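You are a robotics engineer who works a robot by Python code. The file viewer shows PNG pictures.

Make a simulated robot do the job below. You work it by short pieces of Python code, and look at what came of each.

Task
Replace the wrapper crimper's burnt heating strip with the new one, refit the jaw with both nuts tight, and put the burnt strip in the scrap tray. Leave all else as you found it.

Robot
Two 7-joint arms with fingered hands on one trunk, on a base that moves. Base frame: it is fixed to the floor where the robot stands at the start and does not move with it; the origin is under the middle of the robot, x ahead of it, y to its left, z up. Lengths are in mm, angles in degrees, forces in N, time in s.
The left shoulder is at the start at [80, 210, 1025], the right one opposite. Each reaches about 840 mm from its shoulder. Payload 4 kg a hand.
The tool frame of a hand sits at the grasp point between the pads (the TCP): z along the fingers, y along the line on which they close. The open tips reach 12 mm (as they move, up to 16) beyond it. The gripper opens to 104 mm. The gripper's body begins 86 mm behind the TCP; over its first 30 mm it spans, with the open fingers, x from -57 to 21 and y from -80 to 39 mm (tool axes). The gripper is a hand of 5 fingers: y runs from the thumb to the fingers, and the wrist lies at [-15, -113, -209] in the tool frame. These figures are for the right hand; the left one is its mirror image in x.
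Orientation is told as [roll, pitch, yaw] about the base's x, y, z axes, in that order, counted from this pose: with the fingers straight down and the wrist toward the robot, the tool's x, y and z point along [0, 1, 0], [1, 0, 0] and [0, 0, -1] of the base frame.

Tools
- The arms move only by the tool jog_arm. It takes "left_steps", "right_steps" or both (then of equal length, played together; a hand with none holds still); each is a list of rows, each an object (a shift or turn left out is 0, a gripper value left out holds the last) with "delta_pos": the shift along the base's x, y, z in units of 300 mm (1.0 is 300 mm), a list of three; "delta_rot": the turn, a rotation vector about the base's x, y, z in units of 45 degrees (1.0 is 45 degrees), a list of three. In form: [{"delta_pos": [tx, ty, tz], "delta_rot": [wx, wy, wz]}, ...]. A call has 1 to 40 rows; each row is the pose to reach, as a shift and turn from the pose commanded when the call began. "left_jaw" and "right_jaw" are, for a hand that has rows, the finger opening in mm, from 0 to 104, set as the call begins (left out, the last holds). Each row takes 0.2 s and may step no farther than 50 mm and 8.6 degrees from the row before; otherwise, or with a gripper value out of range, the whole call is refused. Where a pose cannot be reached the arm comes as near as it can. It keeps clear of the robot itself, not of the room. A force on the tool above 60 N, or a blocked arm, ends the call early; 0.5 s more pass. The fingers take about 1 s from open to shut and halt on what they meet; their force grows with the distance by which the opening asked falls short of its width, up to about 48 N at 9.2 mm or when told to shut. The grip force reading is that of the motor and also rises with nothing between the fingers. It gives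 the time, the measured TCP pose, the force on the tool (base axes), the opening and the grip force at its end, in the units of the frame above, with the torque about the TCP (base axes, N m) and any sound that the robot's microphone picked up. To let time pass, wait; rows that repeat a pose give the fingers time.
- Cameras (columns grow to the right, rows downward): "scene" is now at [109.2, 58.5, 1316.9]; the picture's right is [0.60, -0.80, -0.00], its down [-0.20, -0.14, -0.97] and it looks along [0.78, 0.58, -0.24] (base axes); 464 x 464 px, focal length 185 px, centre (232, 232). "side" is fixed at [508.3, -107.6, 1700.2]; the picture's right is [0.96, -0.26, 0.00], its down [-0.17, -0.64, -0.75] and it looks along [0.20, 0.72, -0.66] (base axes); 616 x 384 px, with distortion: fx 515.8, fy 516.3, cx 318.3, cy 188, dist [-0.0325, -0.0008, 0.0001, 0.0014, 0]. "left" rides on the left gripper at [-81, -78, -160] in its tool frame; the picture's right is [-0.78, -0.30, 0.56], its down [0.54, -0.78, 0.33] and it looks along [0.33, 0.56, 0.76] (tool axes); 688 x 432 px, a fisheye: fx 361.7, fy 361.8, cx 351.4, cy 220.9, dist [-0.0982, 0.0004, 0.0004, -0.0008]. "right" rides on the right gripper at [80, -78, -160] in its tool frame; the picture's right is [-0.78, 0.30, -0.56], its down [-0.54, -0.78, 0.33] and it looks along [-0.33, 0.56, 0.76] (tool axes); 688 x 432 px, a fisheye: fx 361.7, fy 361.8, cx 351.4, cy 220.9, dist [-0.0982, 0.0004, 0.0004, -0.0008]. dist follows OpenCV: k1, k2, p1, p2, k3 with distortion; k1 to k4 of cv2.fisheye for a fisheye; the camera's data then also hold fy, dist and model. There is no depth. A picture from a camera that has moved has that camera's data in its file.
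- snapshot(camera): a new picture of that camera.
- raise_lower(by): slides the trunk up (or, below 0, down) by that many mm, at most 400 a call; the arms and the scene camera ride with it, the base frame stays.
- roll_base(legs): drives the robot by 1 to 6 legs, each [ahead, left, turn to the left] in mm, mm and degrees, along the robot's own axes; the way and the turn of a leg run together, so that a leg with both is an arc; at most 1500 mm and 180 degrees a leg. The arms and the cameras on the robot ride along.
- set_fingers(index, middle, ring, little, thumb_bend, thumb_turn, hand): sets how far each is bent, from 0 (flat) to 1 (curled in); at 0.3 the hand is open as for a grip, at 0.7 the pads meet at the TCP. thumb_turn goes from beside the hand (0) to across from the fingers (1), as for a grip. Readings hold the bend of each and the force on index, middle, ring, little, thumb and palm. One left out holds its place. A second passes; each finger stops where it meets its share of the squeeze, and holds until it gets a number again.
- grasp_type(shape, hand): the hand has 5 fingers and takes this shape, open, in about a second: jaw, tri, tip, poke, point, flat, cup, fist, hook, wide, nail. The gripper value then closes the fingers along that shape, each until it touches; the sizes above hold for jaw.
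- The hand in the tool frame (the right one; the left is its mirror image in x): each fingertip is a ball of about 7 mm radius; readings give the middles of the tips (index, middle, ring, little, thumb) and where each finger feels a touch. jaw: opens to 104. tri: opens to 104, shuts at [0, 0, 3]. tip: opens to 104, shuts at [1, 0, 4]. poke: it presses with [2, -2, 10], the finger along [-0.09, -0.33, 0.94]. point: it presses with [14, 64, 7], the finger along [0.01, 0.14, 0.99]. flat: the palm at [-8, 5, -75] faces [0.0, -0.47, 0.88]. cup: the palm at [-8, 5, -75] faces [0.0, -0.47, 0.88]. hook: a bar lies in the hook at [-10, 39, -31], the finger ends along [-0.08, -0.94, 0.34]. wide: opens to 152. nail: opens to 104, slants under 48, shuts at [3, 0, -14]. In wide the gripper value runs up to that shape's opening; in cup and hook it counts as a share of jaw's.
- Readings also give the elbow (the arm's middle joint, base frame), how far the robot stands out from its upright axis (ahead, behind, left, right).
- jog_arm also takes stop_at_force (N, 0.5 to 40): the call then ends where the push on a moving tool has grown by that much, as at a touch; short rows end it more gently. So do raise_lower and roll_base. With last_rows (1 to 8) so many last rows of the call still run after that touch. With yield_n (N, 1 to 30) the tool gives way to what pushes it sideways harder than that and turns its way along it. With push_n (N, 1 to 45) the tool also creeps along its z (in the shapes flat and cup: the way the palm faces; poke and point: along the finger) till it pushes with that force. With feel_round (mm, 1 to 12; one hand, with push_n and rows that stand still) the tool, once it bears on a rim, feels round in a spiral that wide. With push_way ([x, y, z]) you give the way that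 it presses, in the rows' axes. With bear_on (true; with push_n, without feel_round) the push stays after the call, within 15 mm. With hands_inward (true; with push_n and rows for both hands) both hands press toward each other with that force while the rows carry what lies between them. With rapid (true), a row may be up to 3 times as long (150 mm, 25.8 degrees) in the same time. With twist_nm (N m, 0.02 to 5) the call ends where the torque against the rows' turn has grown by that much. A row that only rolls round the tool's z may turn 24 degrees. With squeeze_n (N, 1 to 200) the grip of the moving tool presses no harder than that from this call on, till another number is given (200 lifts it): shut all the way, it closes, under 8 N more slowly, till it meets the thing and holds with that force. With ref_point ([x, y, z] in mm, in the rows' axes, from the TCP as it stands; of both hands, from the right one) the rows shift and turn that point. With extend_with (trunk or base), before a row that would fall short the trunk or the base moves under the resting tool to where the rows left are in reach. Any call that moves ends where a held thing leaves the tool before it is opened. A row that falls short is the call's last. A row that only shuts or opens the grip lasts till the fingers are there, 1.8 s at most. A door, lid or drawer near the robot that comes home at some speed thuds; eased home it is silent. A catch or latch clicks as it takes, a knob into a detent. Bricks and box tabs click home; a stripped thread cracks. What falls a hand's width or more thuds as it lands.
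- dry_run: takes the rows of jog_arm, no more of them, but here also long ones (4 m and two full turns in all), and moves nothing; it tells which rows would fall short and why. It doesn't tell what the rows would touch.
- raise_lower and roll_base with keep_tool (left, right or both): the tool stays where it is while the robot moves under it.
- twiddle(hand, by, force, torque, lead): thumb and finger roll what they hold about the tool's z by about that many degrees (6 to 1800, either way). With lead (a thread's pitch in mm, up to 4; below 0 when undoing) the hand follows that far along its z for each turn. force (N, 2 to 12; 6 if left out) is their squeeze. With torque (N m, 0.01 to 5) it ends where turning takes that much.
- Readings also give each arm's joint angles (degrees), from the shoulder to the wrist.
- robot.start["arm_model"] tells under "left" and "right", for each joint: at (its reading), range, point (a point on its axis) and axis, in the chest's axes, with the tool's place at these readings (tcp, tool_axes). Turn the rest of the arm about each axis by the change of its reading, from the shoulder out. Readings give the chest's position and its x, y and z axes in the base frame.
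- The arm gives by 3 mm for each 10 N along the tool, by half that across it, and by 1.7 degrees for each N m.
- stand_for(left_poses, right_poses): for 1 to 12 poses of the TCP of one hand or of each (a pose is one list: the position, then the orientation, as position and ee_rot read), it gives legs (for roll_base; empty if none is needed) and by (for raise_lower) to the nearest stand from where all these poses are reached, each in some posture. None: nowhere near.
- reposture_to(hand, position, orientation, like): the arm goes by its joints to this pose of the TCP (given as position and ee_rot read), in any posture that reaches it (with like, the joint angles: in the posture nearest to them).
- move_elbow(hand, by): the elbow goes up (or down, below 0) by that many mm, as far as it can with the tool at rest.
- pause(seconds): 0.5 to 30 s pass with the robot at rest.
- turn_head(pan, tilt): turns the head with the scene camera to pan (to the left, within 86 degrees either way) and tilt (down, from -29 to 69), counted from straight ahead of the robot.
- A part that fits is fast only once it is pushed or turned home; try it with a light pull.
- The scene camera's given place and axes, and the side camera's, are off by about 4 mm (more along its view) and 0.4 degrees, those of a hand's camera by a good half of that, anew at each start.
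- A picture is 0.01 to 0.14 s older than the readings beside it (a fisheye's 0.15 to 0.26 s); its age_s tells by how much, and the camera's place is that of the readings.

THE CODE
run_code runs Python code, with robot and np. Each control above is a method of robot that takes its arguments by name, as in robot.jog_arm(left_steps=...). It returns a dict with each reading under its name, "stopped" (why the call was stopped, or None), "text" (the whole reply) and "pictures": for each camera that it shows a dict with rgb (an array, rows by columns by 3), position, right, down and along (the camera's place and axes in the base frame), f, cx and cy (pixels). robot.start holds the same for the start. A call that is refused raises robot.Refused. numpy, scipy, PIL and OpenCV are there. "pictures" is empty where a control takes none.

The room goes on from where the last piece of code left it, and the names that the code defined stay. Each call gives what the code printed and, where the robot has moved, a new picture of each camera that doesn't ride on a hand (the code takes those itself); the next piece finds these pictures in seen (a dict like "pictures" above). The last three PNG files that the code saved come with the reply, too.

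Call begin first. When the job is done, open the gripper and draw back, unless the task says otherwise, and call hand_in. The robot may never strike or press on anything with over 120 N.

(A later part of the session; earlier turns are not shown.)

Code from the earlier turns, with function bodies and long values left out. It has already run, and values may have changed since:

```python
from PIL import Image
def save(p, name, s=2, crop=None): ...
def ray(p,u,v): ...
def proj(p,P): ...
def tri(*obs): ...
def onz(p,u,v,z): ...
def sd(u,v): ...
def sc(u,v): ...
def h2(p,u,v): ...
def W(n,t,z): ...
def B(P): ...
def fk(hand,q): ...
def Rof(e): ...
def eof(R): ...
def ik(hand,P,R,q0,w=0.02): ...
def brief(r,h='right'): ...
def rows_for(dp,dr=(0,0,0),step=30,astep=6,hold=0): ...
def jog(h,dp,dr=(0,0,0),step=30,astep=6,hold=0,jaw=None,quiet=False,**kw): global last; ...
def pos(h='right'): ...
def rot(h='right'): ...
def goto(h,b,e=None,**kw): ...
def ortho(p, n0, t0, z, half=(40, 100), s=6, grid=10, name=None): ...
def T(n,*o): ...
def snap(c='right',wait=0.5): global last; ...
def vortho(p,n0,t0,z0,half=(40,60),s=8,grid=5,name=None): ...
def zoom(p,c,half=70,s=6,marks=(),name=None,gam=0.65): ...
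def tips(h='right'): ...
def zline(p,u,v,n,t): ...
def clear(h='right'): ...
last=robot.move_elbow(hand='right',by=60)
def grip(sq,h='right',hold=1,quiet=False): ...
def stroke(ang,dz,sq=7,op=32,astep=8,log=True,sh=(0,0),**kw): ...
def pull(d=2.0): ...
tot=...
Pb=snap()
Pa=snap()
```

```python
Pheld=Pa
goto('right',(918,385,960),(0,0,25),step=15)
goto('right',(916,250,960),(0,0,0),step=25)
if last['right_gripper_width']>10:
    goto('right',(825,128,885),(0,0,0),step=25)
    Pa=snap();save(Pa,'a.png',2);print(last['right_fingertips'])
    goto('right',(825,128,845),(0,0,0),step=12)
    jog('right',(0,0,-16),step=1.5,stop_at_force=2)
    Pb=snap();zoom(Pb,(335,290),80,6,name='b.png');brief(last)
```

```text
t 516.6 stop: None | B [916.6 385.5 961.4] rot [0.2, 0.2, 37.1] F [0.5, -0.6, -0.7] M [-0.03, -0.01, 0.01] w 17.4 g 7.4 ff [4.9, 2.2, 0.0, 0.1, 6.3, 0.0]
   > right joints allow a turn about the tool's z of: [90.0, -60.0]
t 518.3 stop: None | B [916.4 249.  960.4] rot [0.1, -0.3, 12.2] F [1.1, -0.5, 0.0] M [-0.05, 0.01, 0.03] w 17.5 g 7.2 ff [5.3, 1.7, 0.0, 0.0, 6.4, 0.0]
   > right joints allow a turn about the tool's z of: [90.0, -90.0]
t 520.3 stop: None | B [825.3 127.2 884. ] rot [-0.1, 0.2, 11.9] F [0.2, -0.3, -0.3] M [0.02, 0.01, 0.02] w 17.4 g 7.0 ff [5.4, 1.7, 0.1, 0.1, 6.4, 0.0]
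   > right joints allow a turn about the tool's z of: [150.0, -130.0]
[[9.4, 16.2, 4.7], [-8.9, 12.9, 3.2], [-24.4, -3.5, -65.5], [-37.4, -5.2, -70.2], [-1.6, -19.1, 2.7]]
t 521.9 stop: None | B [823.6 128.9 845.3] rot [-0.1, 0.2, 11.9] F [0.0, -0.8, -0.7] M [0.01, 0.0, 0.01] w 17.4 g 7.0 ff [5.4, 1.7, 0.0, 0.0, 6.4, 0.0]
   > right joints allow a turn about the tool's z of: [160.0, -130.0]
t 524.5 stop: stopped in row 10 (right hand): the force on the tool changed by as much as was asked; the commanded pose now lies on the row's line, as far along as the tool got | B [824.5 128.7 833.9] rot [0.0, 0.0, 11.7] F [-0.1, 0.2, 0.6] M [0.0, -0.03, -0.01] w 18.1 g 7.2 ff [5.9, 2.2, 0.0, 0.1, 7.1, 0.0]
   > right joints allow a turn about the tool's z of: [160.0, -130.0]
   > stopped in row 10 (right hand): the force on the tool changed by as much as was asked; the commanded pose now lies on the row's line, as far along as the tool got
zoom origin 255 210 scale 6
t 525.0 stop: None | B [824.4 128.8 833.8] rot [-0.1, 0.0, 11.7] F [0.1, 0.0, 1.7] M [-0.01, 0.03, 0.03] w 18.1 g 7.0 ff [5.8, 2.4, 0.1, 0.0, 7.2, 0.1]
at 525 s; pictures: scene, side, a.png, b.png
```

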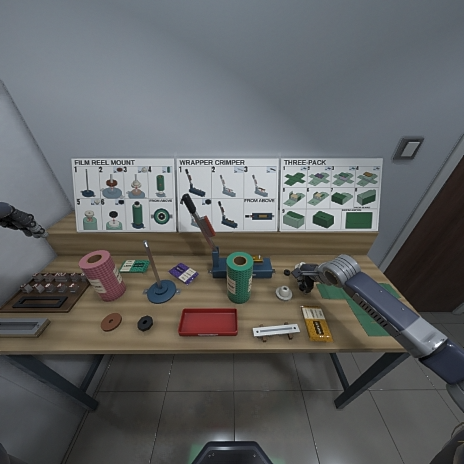

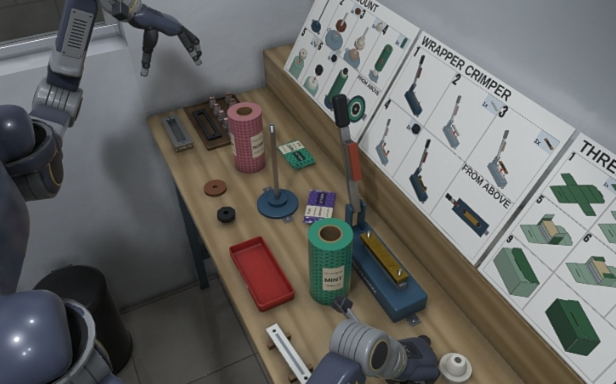

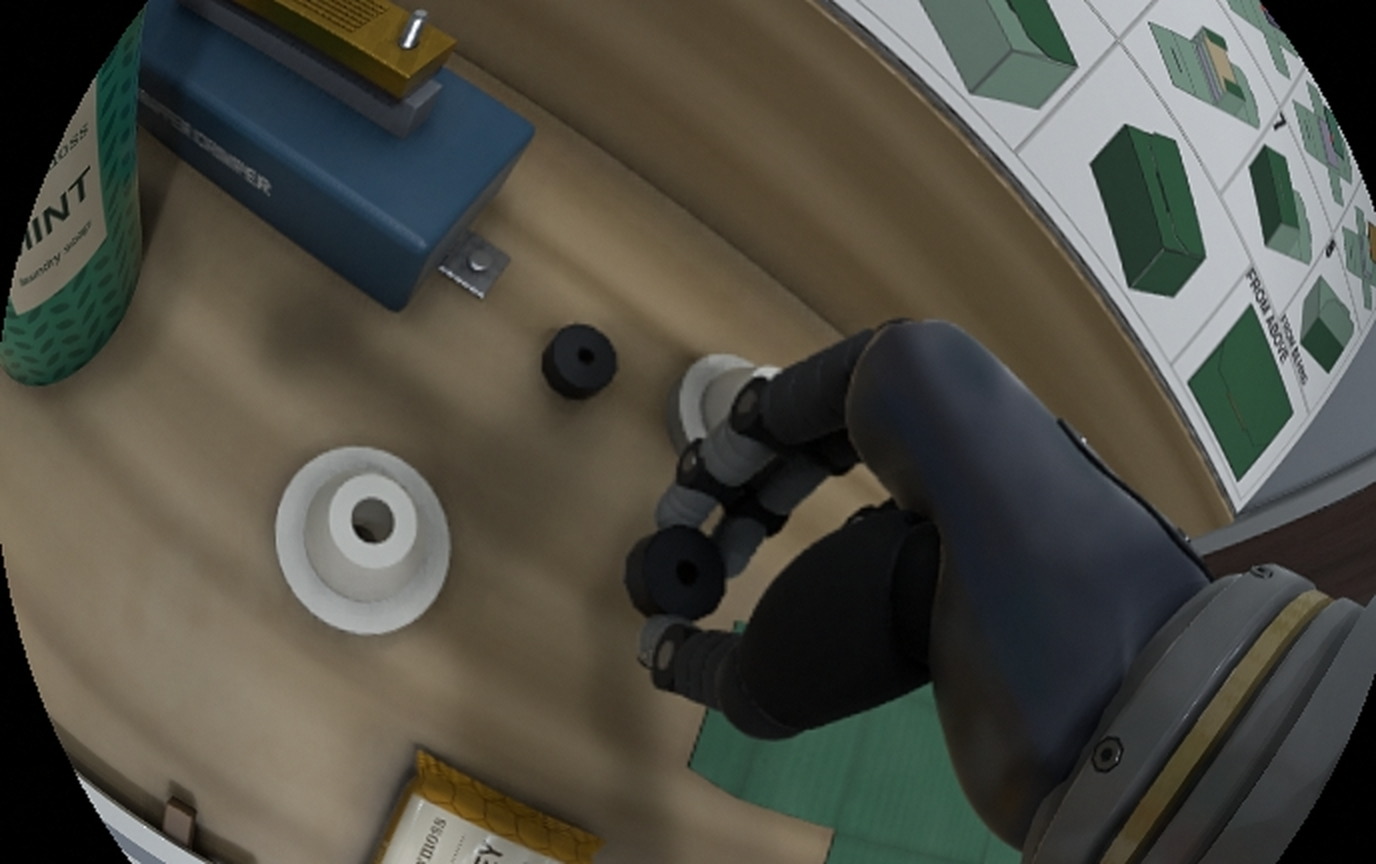

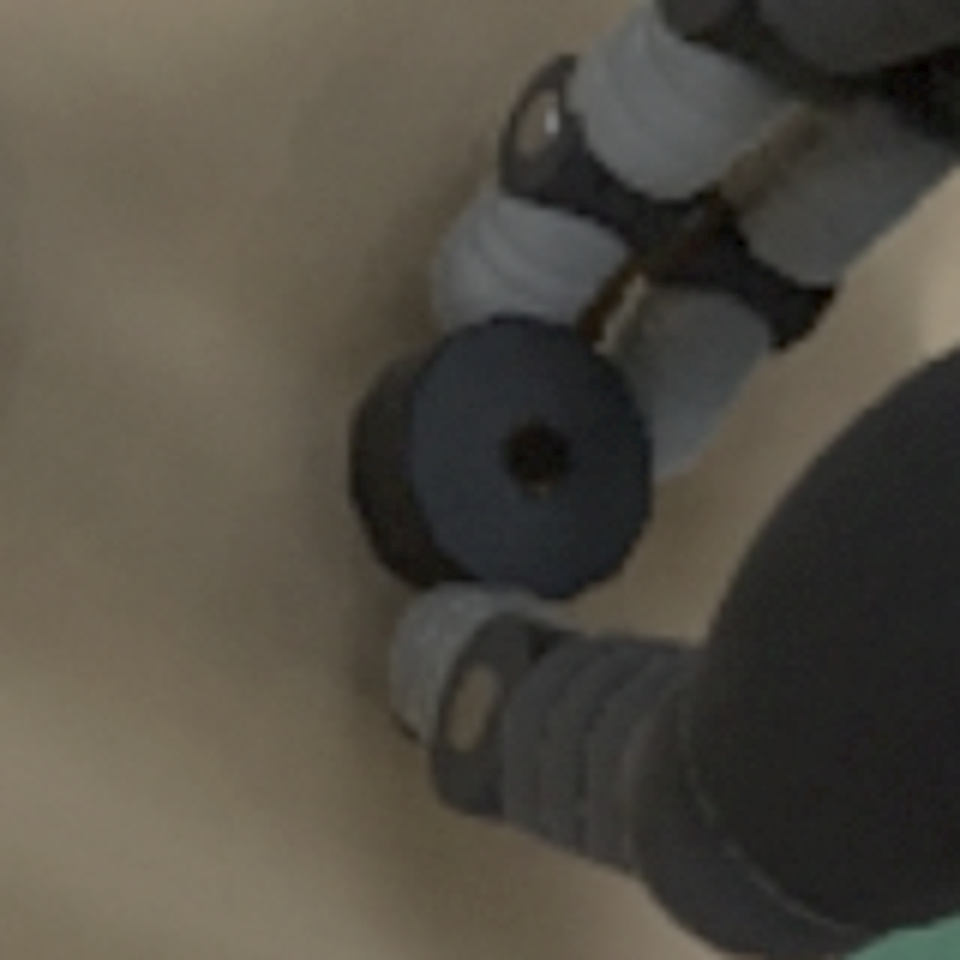

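```python
jog('right',(0,0,0),jaw=34,hold=4)
jog('right',(0,0,50),step=12)
Pa=snap();save(Pa,'a.png',2)
goto('right',(900,200,980),(0,0,0),jaw=42)
goto('right',(916,290,960),(0,0,0))
PJ0=snap()
goto('right',(916,346,935),(0,0,0),step=15)
PJ1=snap();save(PJ1,'b.png',2)
Image.fromarray(np.vstack([ortho(p,916,347,897,half=(25,85),s=7,grid=5) for p in (PJ0,PJ1)])).save('c.png')
```

```text
t 527.0 stop: None | B [824.9 129.  833.1] rot [-0.1, 0.0, 11.8] F [-0.5, 0.4, -0.3] M [-0.04, 0.02, 0.03] w 33.8 g 0.0 ff [0.0, 0.0, 0.0, 0.0, 0.0, 0.1]
   > right joints allow a turn about the tool's z of: [160.0, -130.0]
t 528.4 stop: None | B [824.4 129.6 882.8] rot [-0.1, 0.0, 11.8] F [0.2, 0.6, 0.1] M [-0.01, 0.0, -0.01] w 33.8 g 0.1 ff [0.1, 0.0, 0.0, 0.1, 0.1, 0.0]
   > right joints allow a turn about the tool's z of: [160.0, -130.0]
t 530.4 stop: None | B [900.7 201.4 979.9] rot [-0.3, 0.0, 12.2] F [1.0, 0.1, 0.1] M [-0.03, 0.04, -0.01] w 40.6 g 0.0 ff [0.0, 0.1, 0.0, 0.0, 0.0, 0.0]
   > right joints allow a turn about the tool's z of: [110.0, -90.0]
t 531.7 stop: None | B [915.6 289.5 959.8] rot [0.1, 0.0, 11.8] F [0.2, 0.0, 0.2] M [-0.01, -0.02, 0.03] w 40.6 g 0.0 ff [0.0, 0.1, 0.0, 0.0, 0.0, 0.0]
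   > right joints allow a turn about the tool's z of: [90.0, -90.0]
t 533.7 stop: None | B [916.  345.4 935.7] rot [0.1, 0.0, 11.8] F [0.8, -0.2, -1.3] M [-0.01, 0.01, -0.02] w 40.6 g 0.0 ff [0.0, 0.0, 0.0, 0.0, 0.1, 0.1]
   > right joints allow a turn about the tool's z of: [70.0, -90.0]
at 534 s; pictures: scene, side, a.png, b.png, c.png
```

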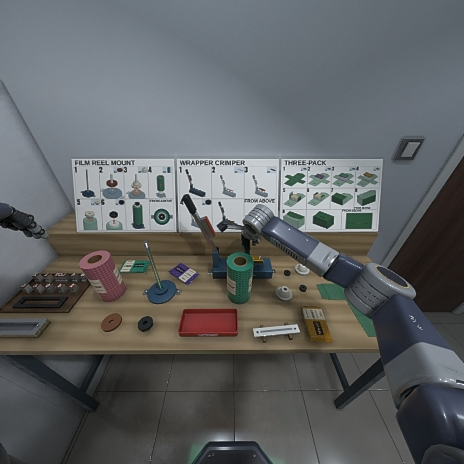

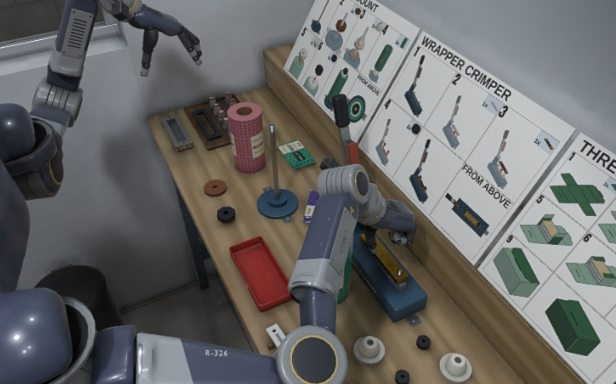

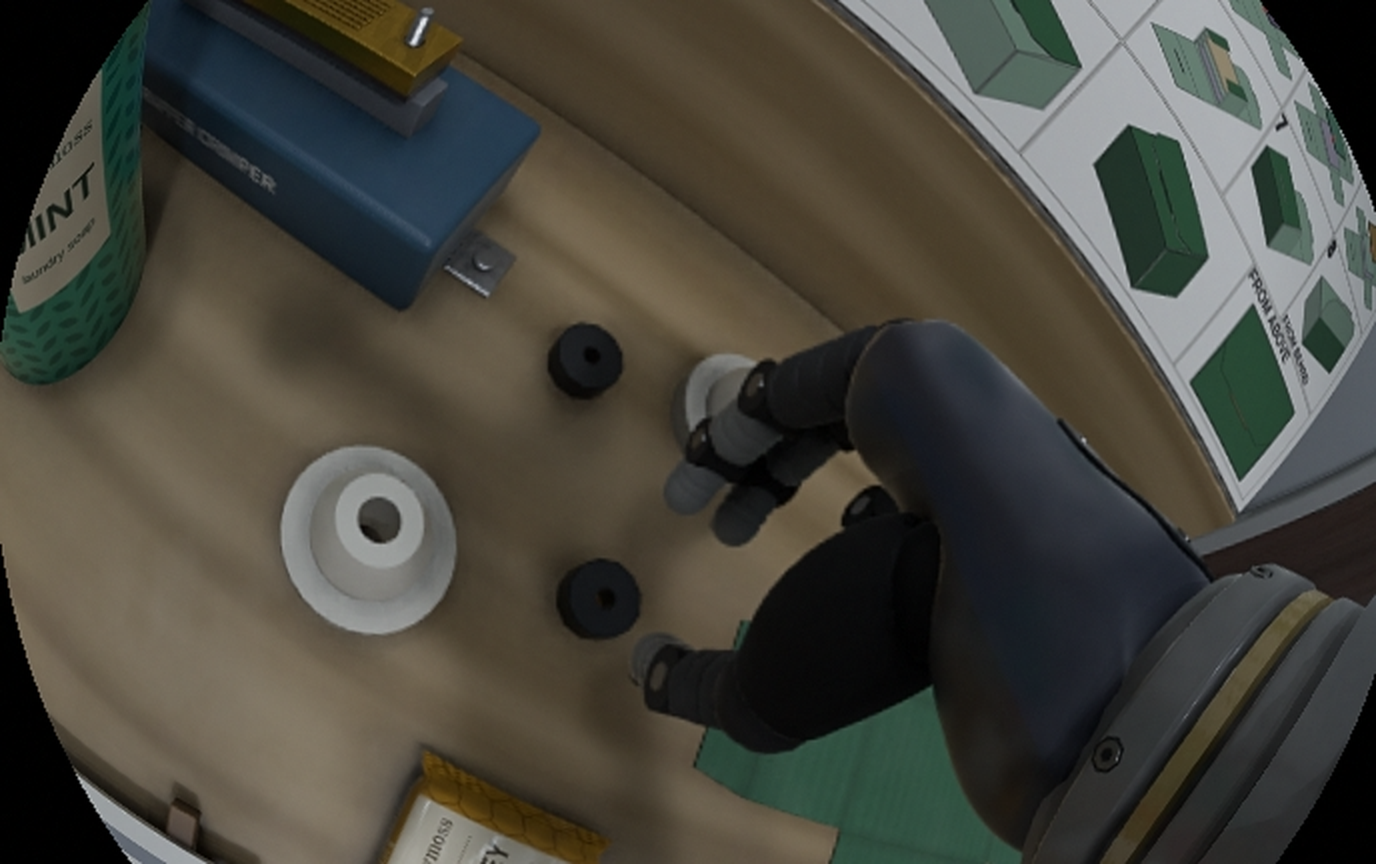

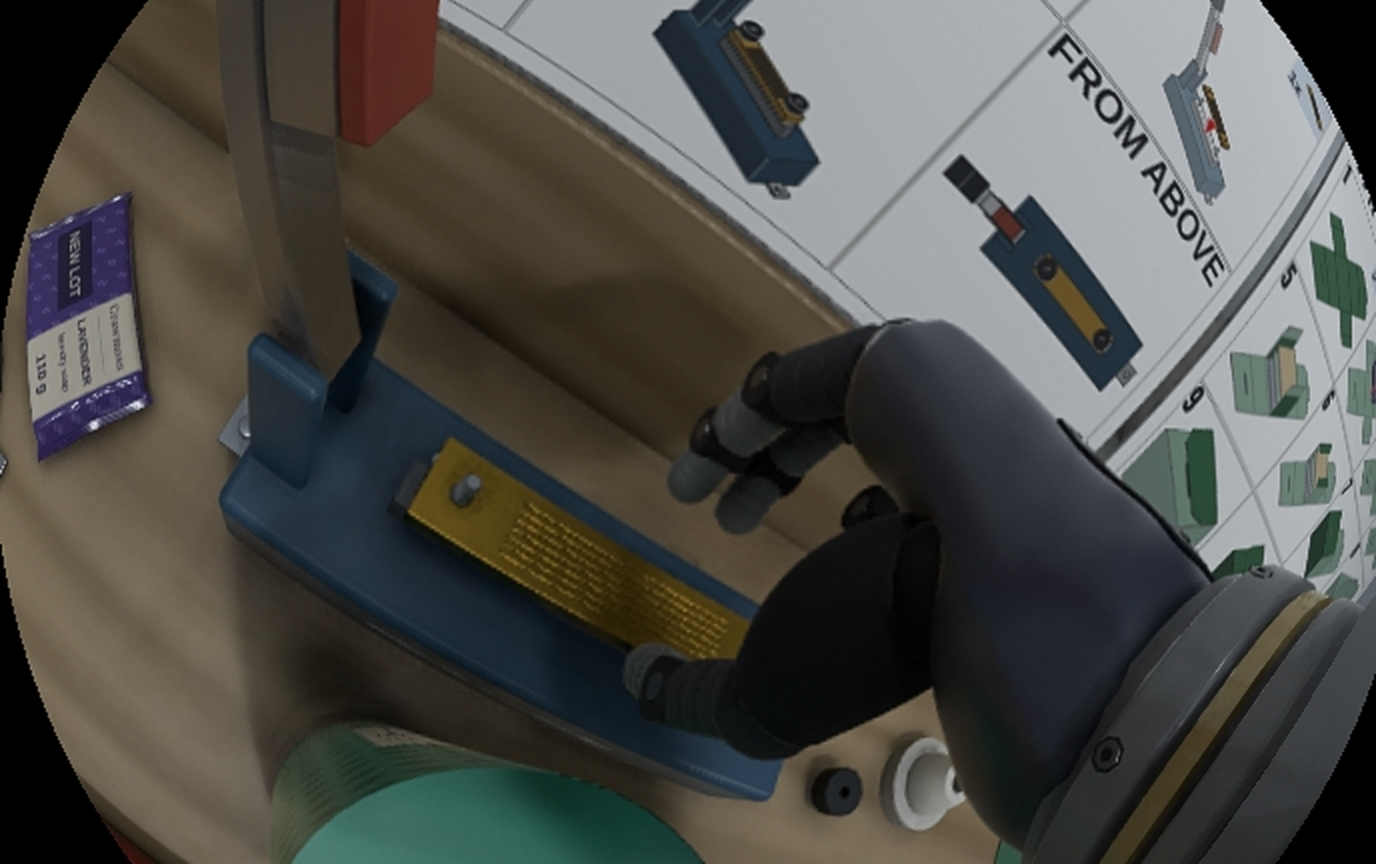

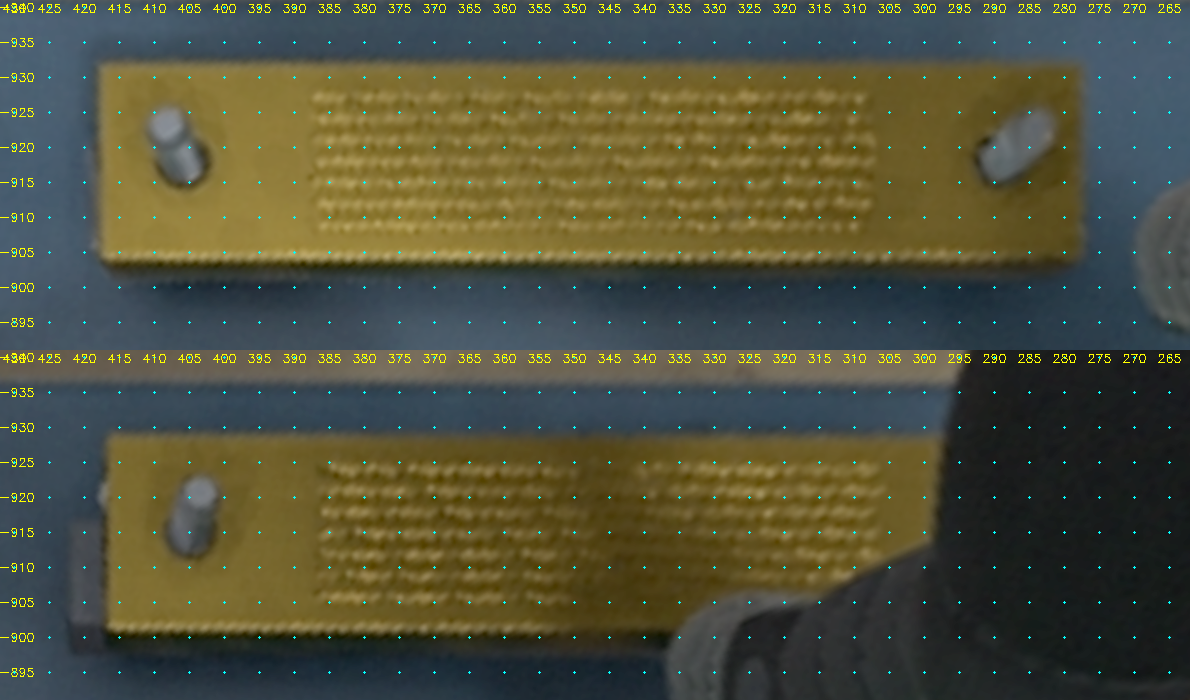

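```python
jog('right',W(0.4,1.3,-20),(0,0,0.2),step=5,stop_at_force=2.5)
PJ2=snap();save(PJ2,'a.png',2)
if not last['stopped']:
    jog('right',(0,0,-18),step=3,stop_at_force=2.5)
    PJ3=snap();save(PJ3,'b.png',2)
    p=snap('side');save(p,'c.png',6,(300,150,450,310))
```

```text
t 535.5 stop: None | B [916.9 345.8 916.3] rot [0.2, 0.1, 12.3] F [1.2, 0.2, -0.9] M [0.01, 0.0, 0.02] w 40.6 g 0.0 ff [0.0, 0.0, 0.0, 0.0, 0.0, 0.1]
   > right joints allow a turn about the tool's z of: [70.0, -90.0]
t 537.6 stop: None | B [917.4 346.8 897.5] rot [0.2, 0.1, 12.3] F [-0.5, -0.2, 0.4] M [0.03, 0.01, -0.03] w 40.6 g 0.0 ff [0.0, 0.0, 0.1, 0.0, 0.0, 0.1]
   > right joints allow a turn about the tool's z of: [70.0, -90.0]
at 539 s; pictures: scene, side, a.png, b.png, c.png
```

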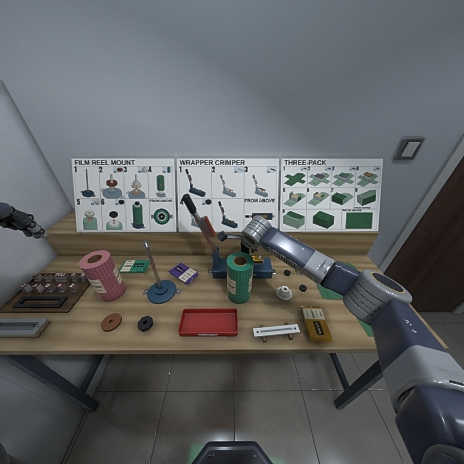

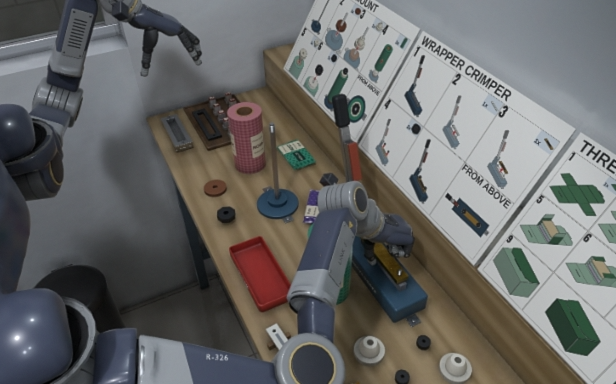

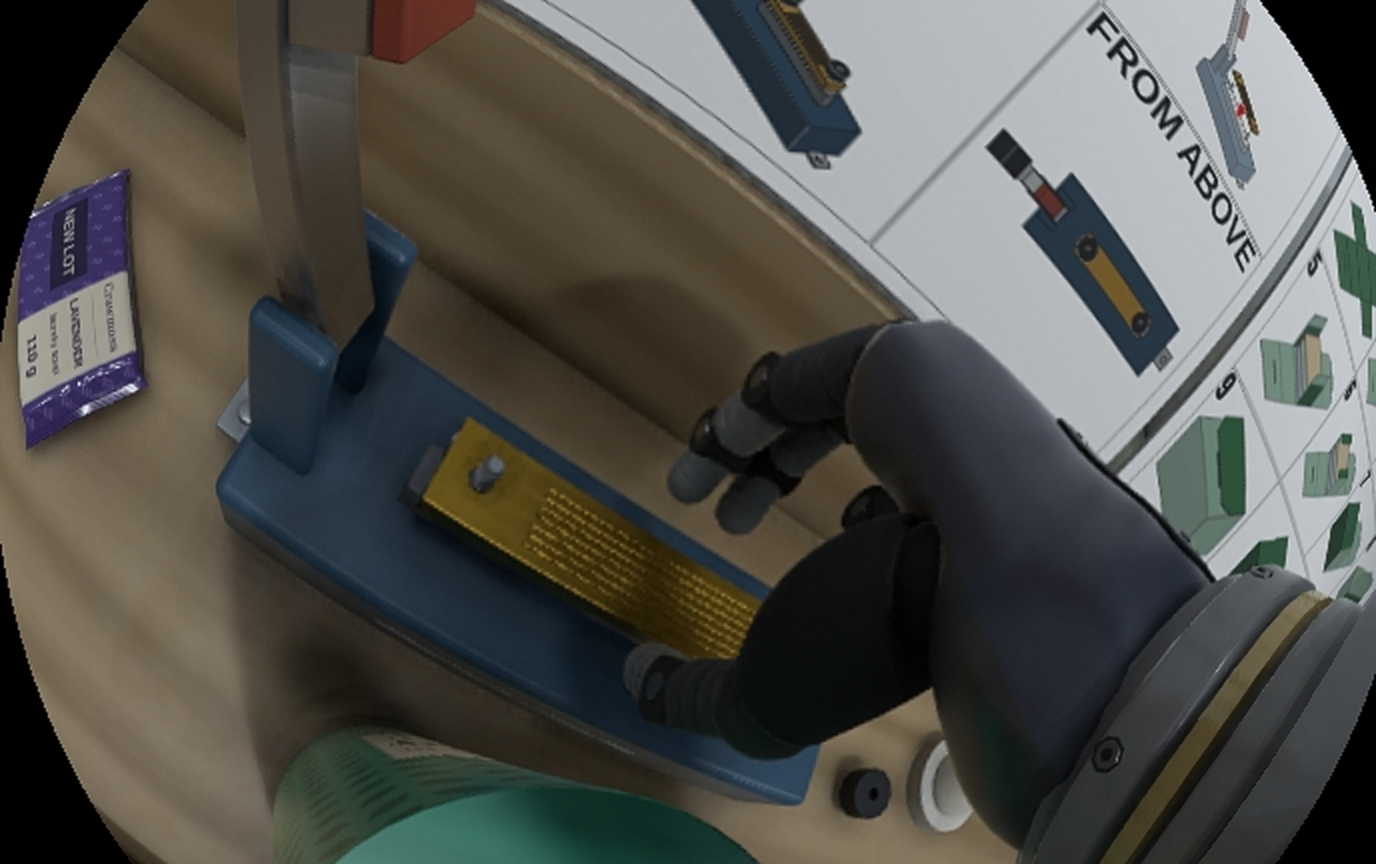

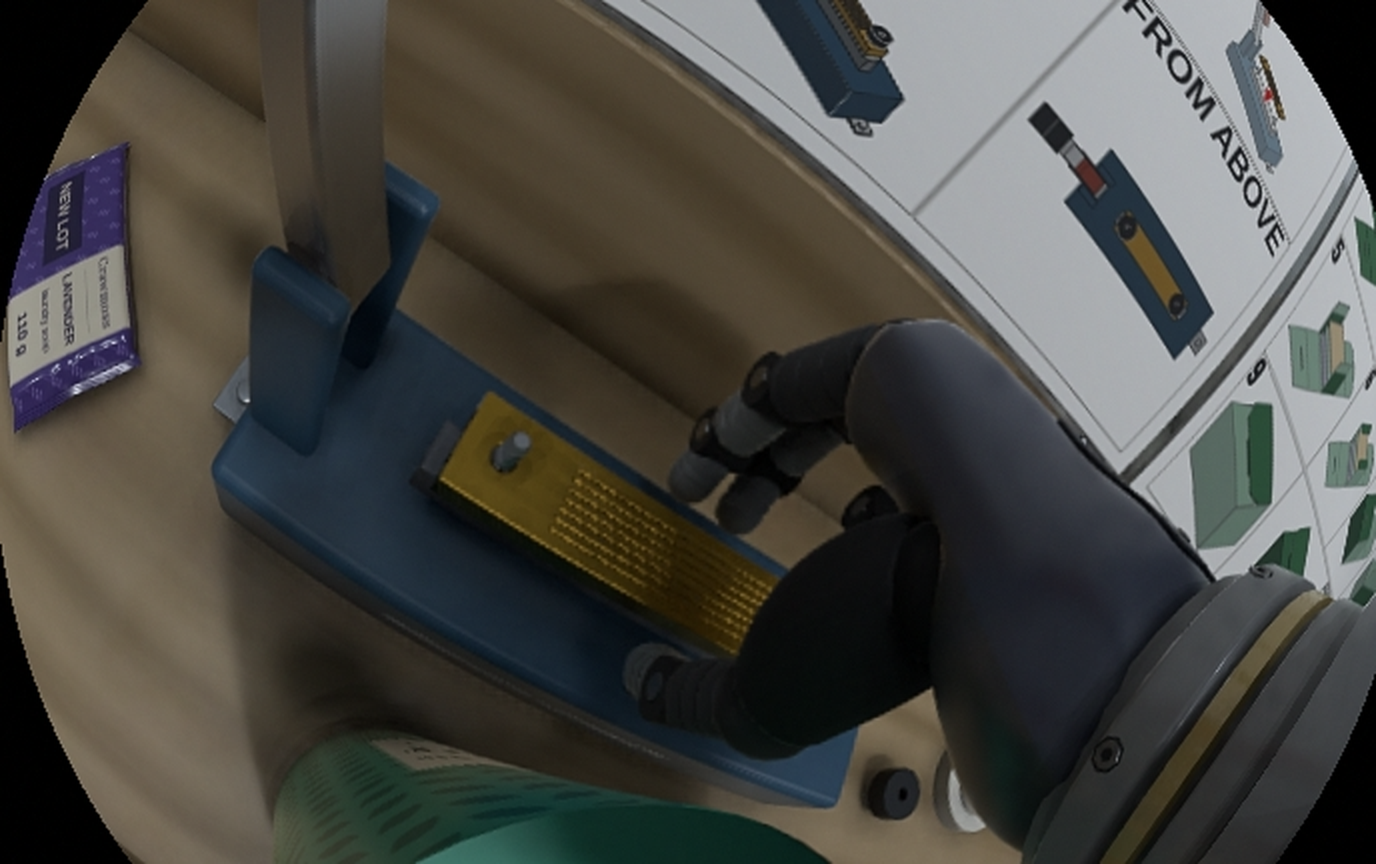

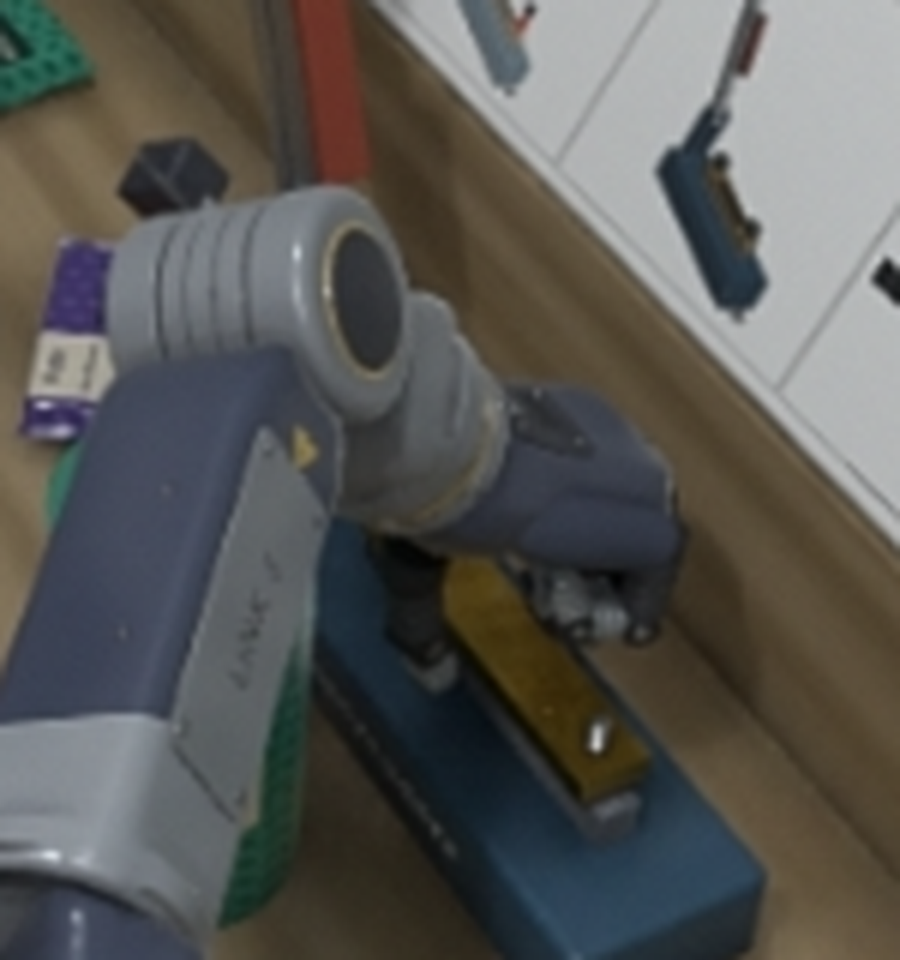

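```python
jog('right',W(-0.5,0,-0.8),quiet=True)
grip(14,hold=5);print(last['right_fingertips'])
PJ4=snap();brief(last);JawSeat=dict(last)
jog('right',(0,0,6),step=2,stop_at_force=8)
PJ5=snap();brief(last)
Image.fromarray(np.hstack([zoom(p,(300,270),110,3) for p in (PJ4,PJ5)])).save('a.png')
```

```text
t 541.4 stop: None | B [916.1 345.8 897. ] rot [0.3, 0.1, 12.1] F [1.1, -1.2, 0.1] M [-0.04, 0.0, 0.02] w 22.9 g 14.2 ff [7.0, 5.9, 0.0, 0.0, 12.3, 0.0]
   > right joints allow a turn about the tool's z of: [70.0, -90.0]
[[9.4, 18.5, 3.5], [-7.4, 17.5, 4.2], [-24.1, -5.0, -65.7], [-36.6, -6.3, -70.4], [-0.5, -20.3, 2.5]]
t 541.9 stop: None | B [916.1 345.8 897. ] rot [0.3, 0.1, 12.1] F [0.4, -0.2, -0.6] M [-0.02, -0.04, 0.0] w 22.9 g 13.9 ff [6.9, 5.8, 0.1, 0.0, 12.1, 0.1]
t 543.0 stop: None | B [915.6 345.6 901.5] rot [0.0, 0.0, 12.4] F [-0.5, 0.2, -2.9] M [-0.01, -0.03, 0.0] w 22.2 g 14.0 ff [6.9, 6.1, 0.1, 0.0, 12.0, 0.1]
   > right joints allow a turn about the tool's z of: [70.0, -90.0]
t 543.5 stop: None | B [915.8 345.6 901.5] rot [0.0, 0.0, 12.4] F [0.0, -0.8, -3.1] M [0.02, 0.01, -0.03] w 22.2 g 13.8 ff [6.7, 5.8, 0.0, 0.1, 12.4, 0.1]
zoom origin 190 160 scale 3
zoom origin 190 160 scale 3
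at 544 s; pictures: scene, side, a.png
```

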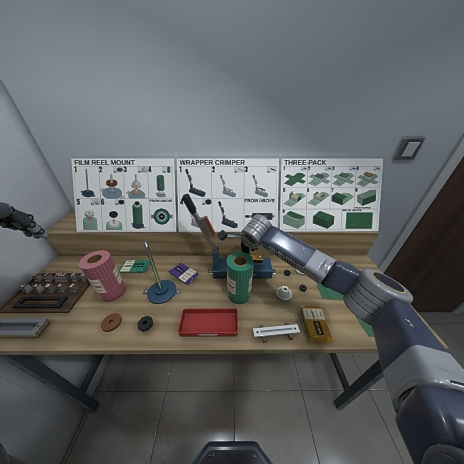

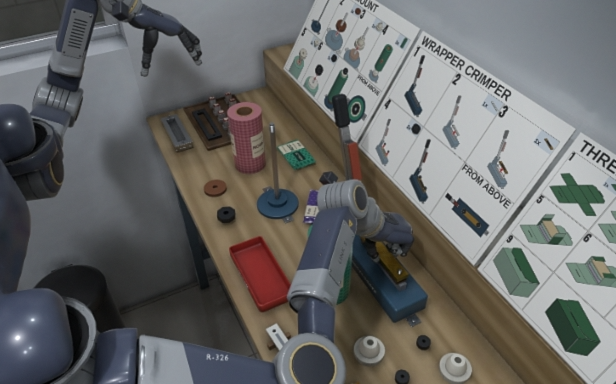

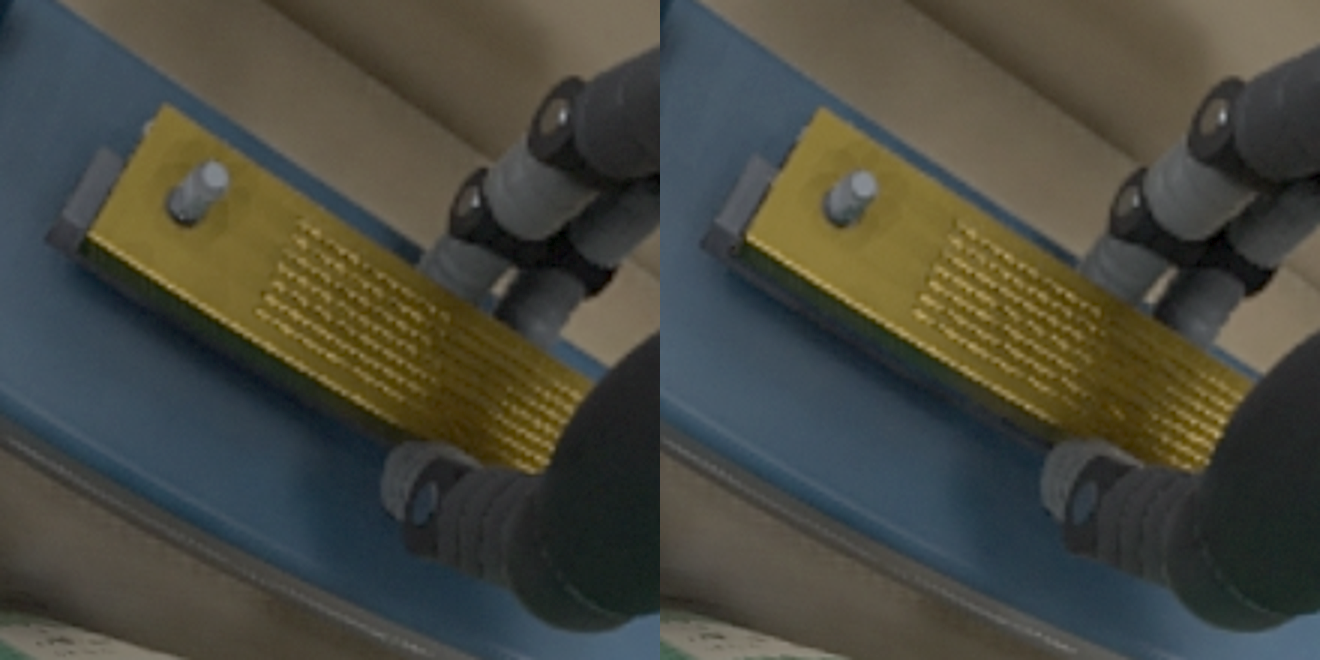

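```python
jog('right',(0,0,20),step=3,stop_at_force=5)
PJ6=snap();brief(last)
jog('right',(0,0,20),step=8)
PJ7=snap();save(PJ7,'a.png',2);brief(last)
Image.fromarray(np.hstack([zoom(p,(300,270),110,3) for p in (PJ6,PJ7)])).save('b.png')
```

```text
t 545.3 stop: None | B [915.9 345.3 922.7] rot [0.1, 0.1, 12.2] F [1.0, 0.5, -3.8] M [0.02, -0.02, 0.01] w 22.1 g 14.6 ff [6.6, 5.8, 0.0, 0.0, 12.5, 0.0]
   > right joints allow a turn about the tool's z of: [70.0, -90.0]
t 545.8 stop: None | B [915.9 345.4 922.4] rot [0.1, 0.1, 12.3] F [0.0, 0.2, -3.8] M [0.01, -0.01, 0.0] w 21.7 g 14.1 ff [6.5, 5.9, 0.0, 0.0, 12.5, 0.0]
t 546.8 stop: None | B [916.1 345.9 940.9] rot [0.1, 0.1, 12.3] F [0.2, -0.6, -3.4] M [-0.03, 0.03, 0.0] w 22.5 g 13.9 ff [6.5, 6.4, 0.0, 0.1, 12.8, 0.0]
   > right joints allow a turn about the tool's z of: [70.0, -90.0]
t 547.4 stop: None | B [916.3 346.1 941. ] rot [0.2, 0.1, 12.3] F [0.1, 0.5, -3.8] M [-0.03, -0.02, 0.0] w 22.5 g 14.0 ff [6.4, 6.4, 0.0, 0.1, 12.8, 0.0]
zoom origin 190 160 scale 3
zoom origin 190 160 scale 3
at 547 s; pictures: scene, side, a.png, b.png
```

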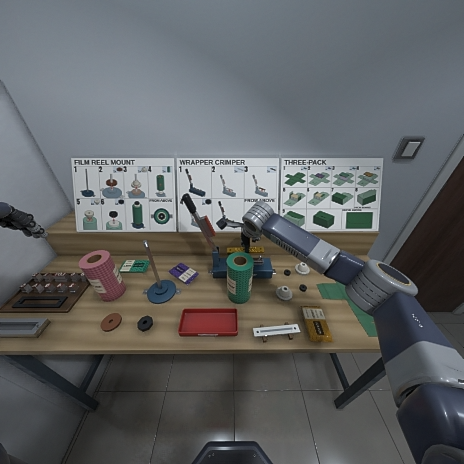

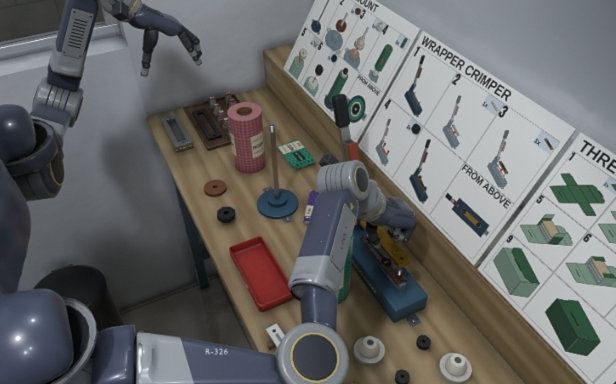

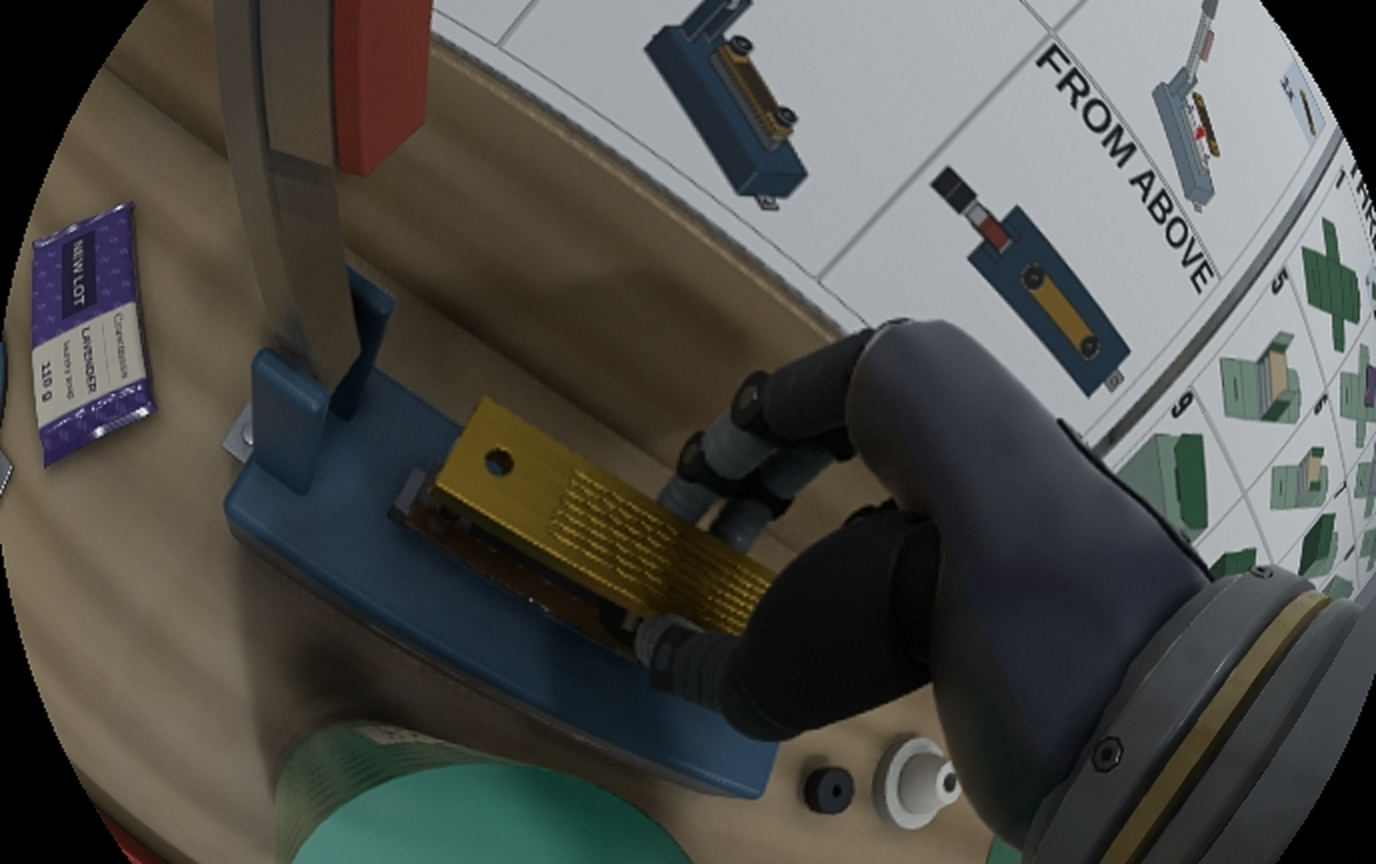

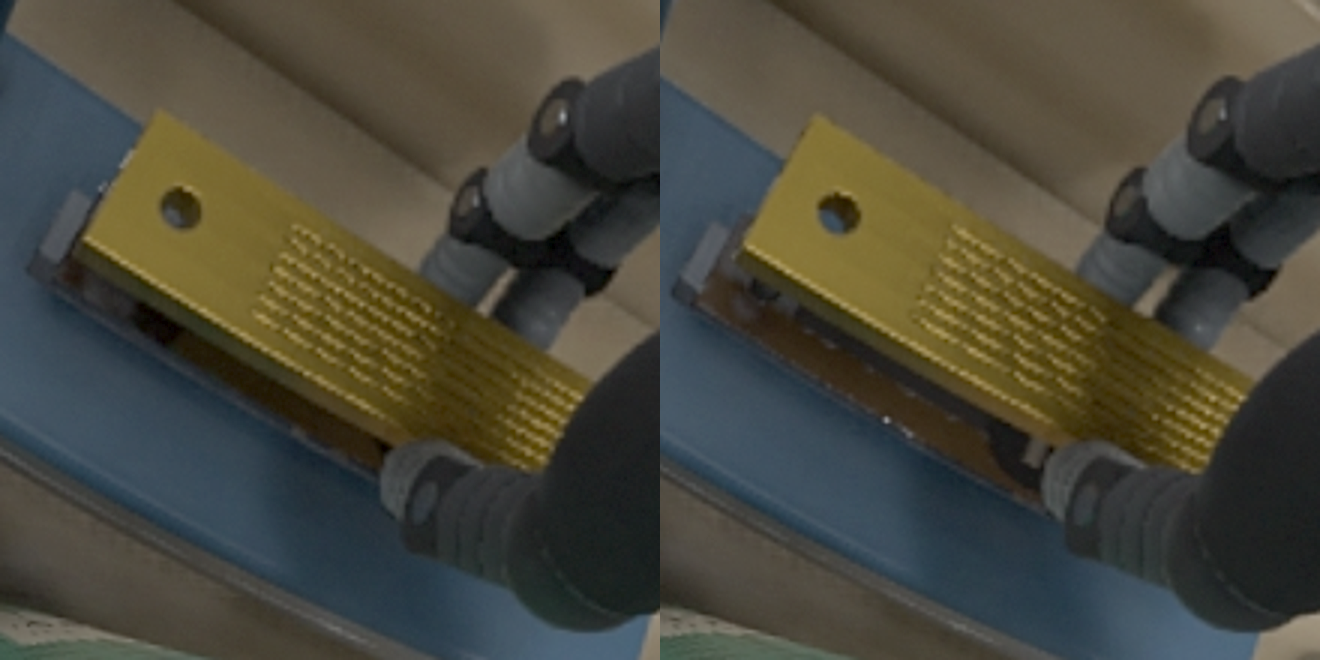

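```python
goto('right',(905,245,925),(0,0,0),step=30,jaw=0,squeeze_n=20)
if not last['stopped']: goto('right',(740,252,882),(0,0,0),step=35)
if not last['stopped']: goto('right',(734,262,842),(0,0,0),step=15)
PJ8=snap(wait=0);save(PJ8,'a.png',2)
if not last['stopped']: jog('right',(0,0,-16),step=2,stop_at_force=3)
PJ9=snap();save(PJ9,'b.png',2);brief(last)
```

```text
t 548.7 stop: None | B [904.5 245.6 926.9] rot [0.2, 0.1, 12.3] F [0.4, 0.3, -4.2] M [-0.01, 0.01, 0.02] w 20.9 g 19.7 ff [9.2, 8.4, 0.1, 0.0, 17.7, 0.1]
   > right joints allow a turn about the tool's z of: [100.0, -90.0]
t 550.2 stop: None | B [740.  251.4 880.7] rot [-0.4, -0.4, 11.7] F [0.9, -0.7, -3.7] M [0.0, 0.0, 0.01] w 20.9 g 19.8 ff [9.3, 8.4, 0.1, 0.1, 17.8, 0.0]
   > right joints allow a turn about the tool's z of: [120.0, -220.0]
t 551.1 stop: None | B [733.2 261.  842.3] rot [0.1, -0.1, 11.8] F [0.6, 0.3, -2.6] M [-0.05, -0.01, -0.02] w 20.9 g 19.7 ff [9.4, 8.5, 0.0, 0.0, 17.7, 0.1]
   > right joints allow a turn about the tool's z of: [110.0, -220.0]
t 553.2 stop: stopped in row 8 (right hand): the force on the tool changed by as much as was asked; the commanded pose now lies on the row's line, as far along as the tool got | B [734.  261.6 832.2] rot [0.2, -0.1, 11.8] F [-0.4, 0.8, -0.9] M [-0.01, -0.01, -0.02] w 21.6 g 20.1 ff [11.7, 8.4, 0.0, 0.0, 18.2, 0.0]
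   > right joints allow a turn about the tool's z of: [50.0, -220.0]
   > stopped in row 8 (right hand): the force on the tool changed by as much as was asked; the commanded pose now lies on the row's line, as far along as the tool got
t 553.7 stop: None | B [734.  261.6 832.2] rot [0.1, -0.1, 11.8] F [-0.2, 0.3, -1.7] M [0.02, 0.0, 0.03] w 21.6 g 20.3 ff [11.8, 8.4, 0.0, 0.0, 18.3, 0.0]
at 554 s; pictures: scene, side, a.png, b.png
```

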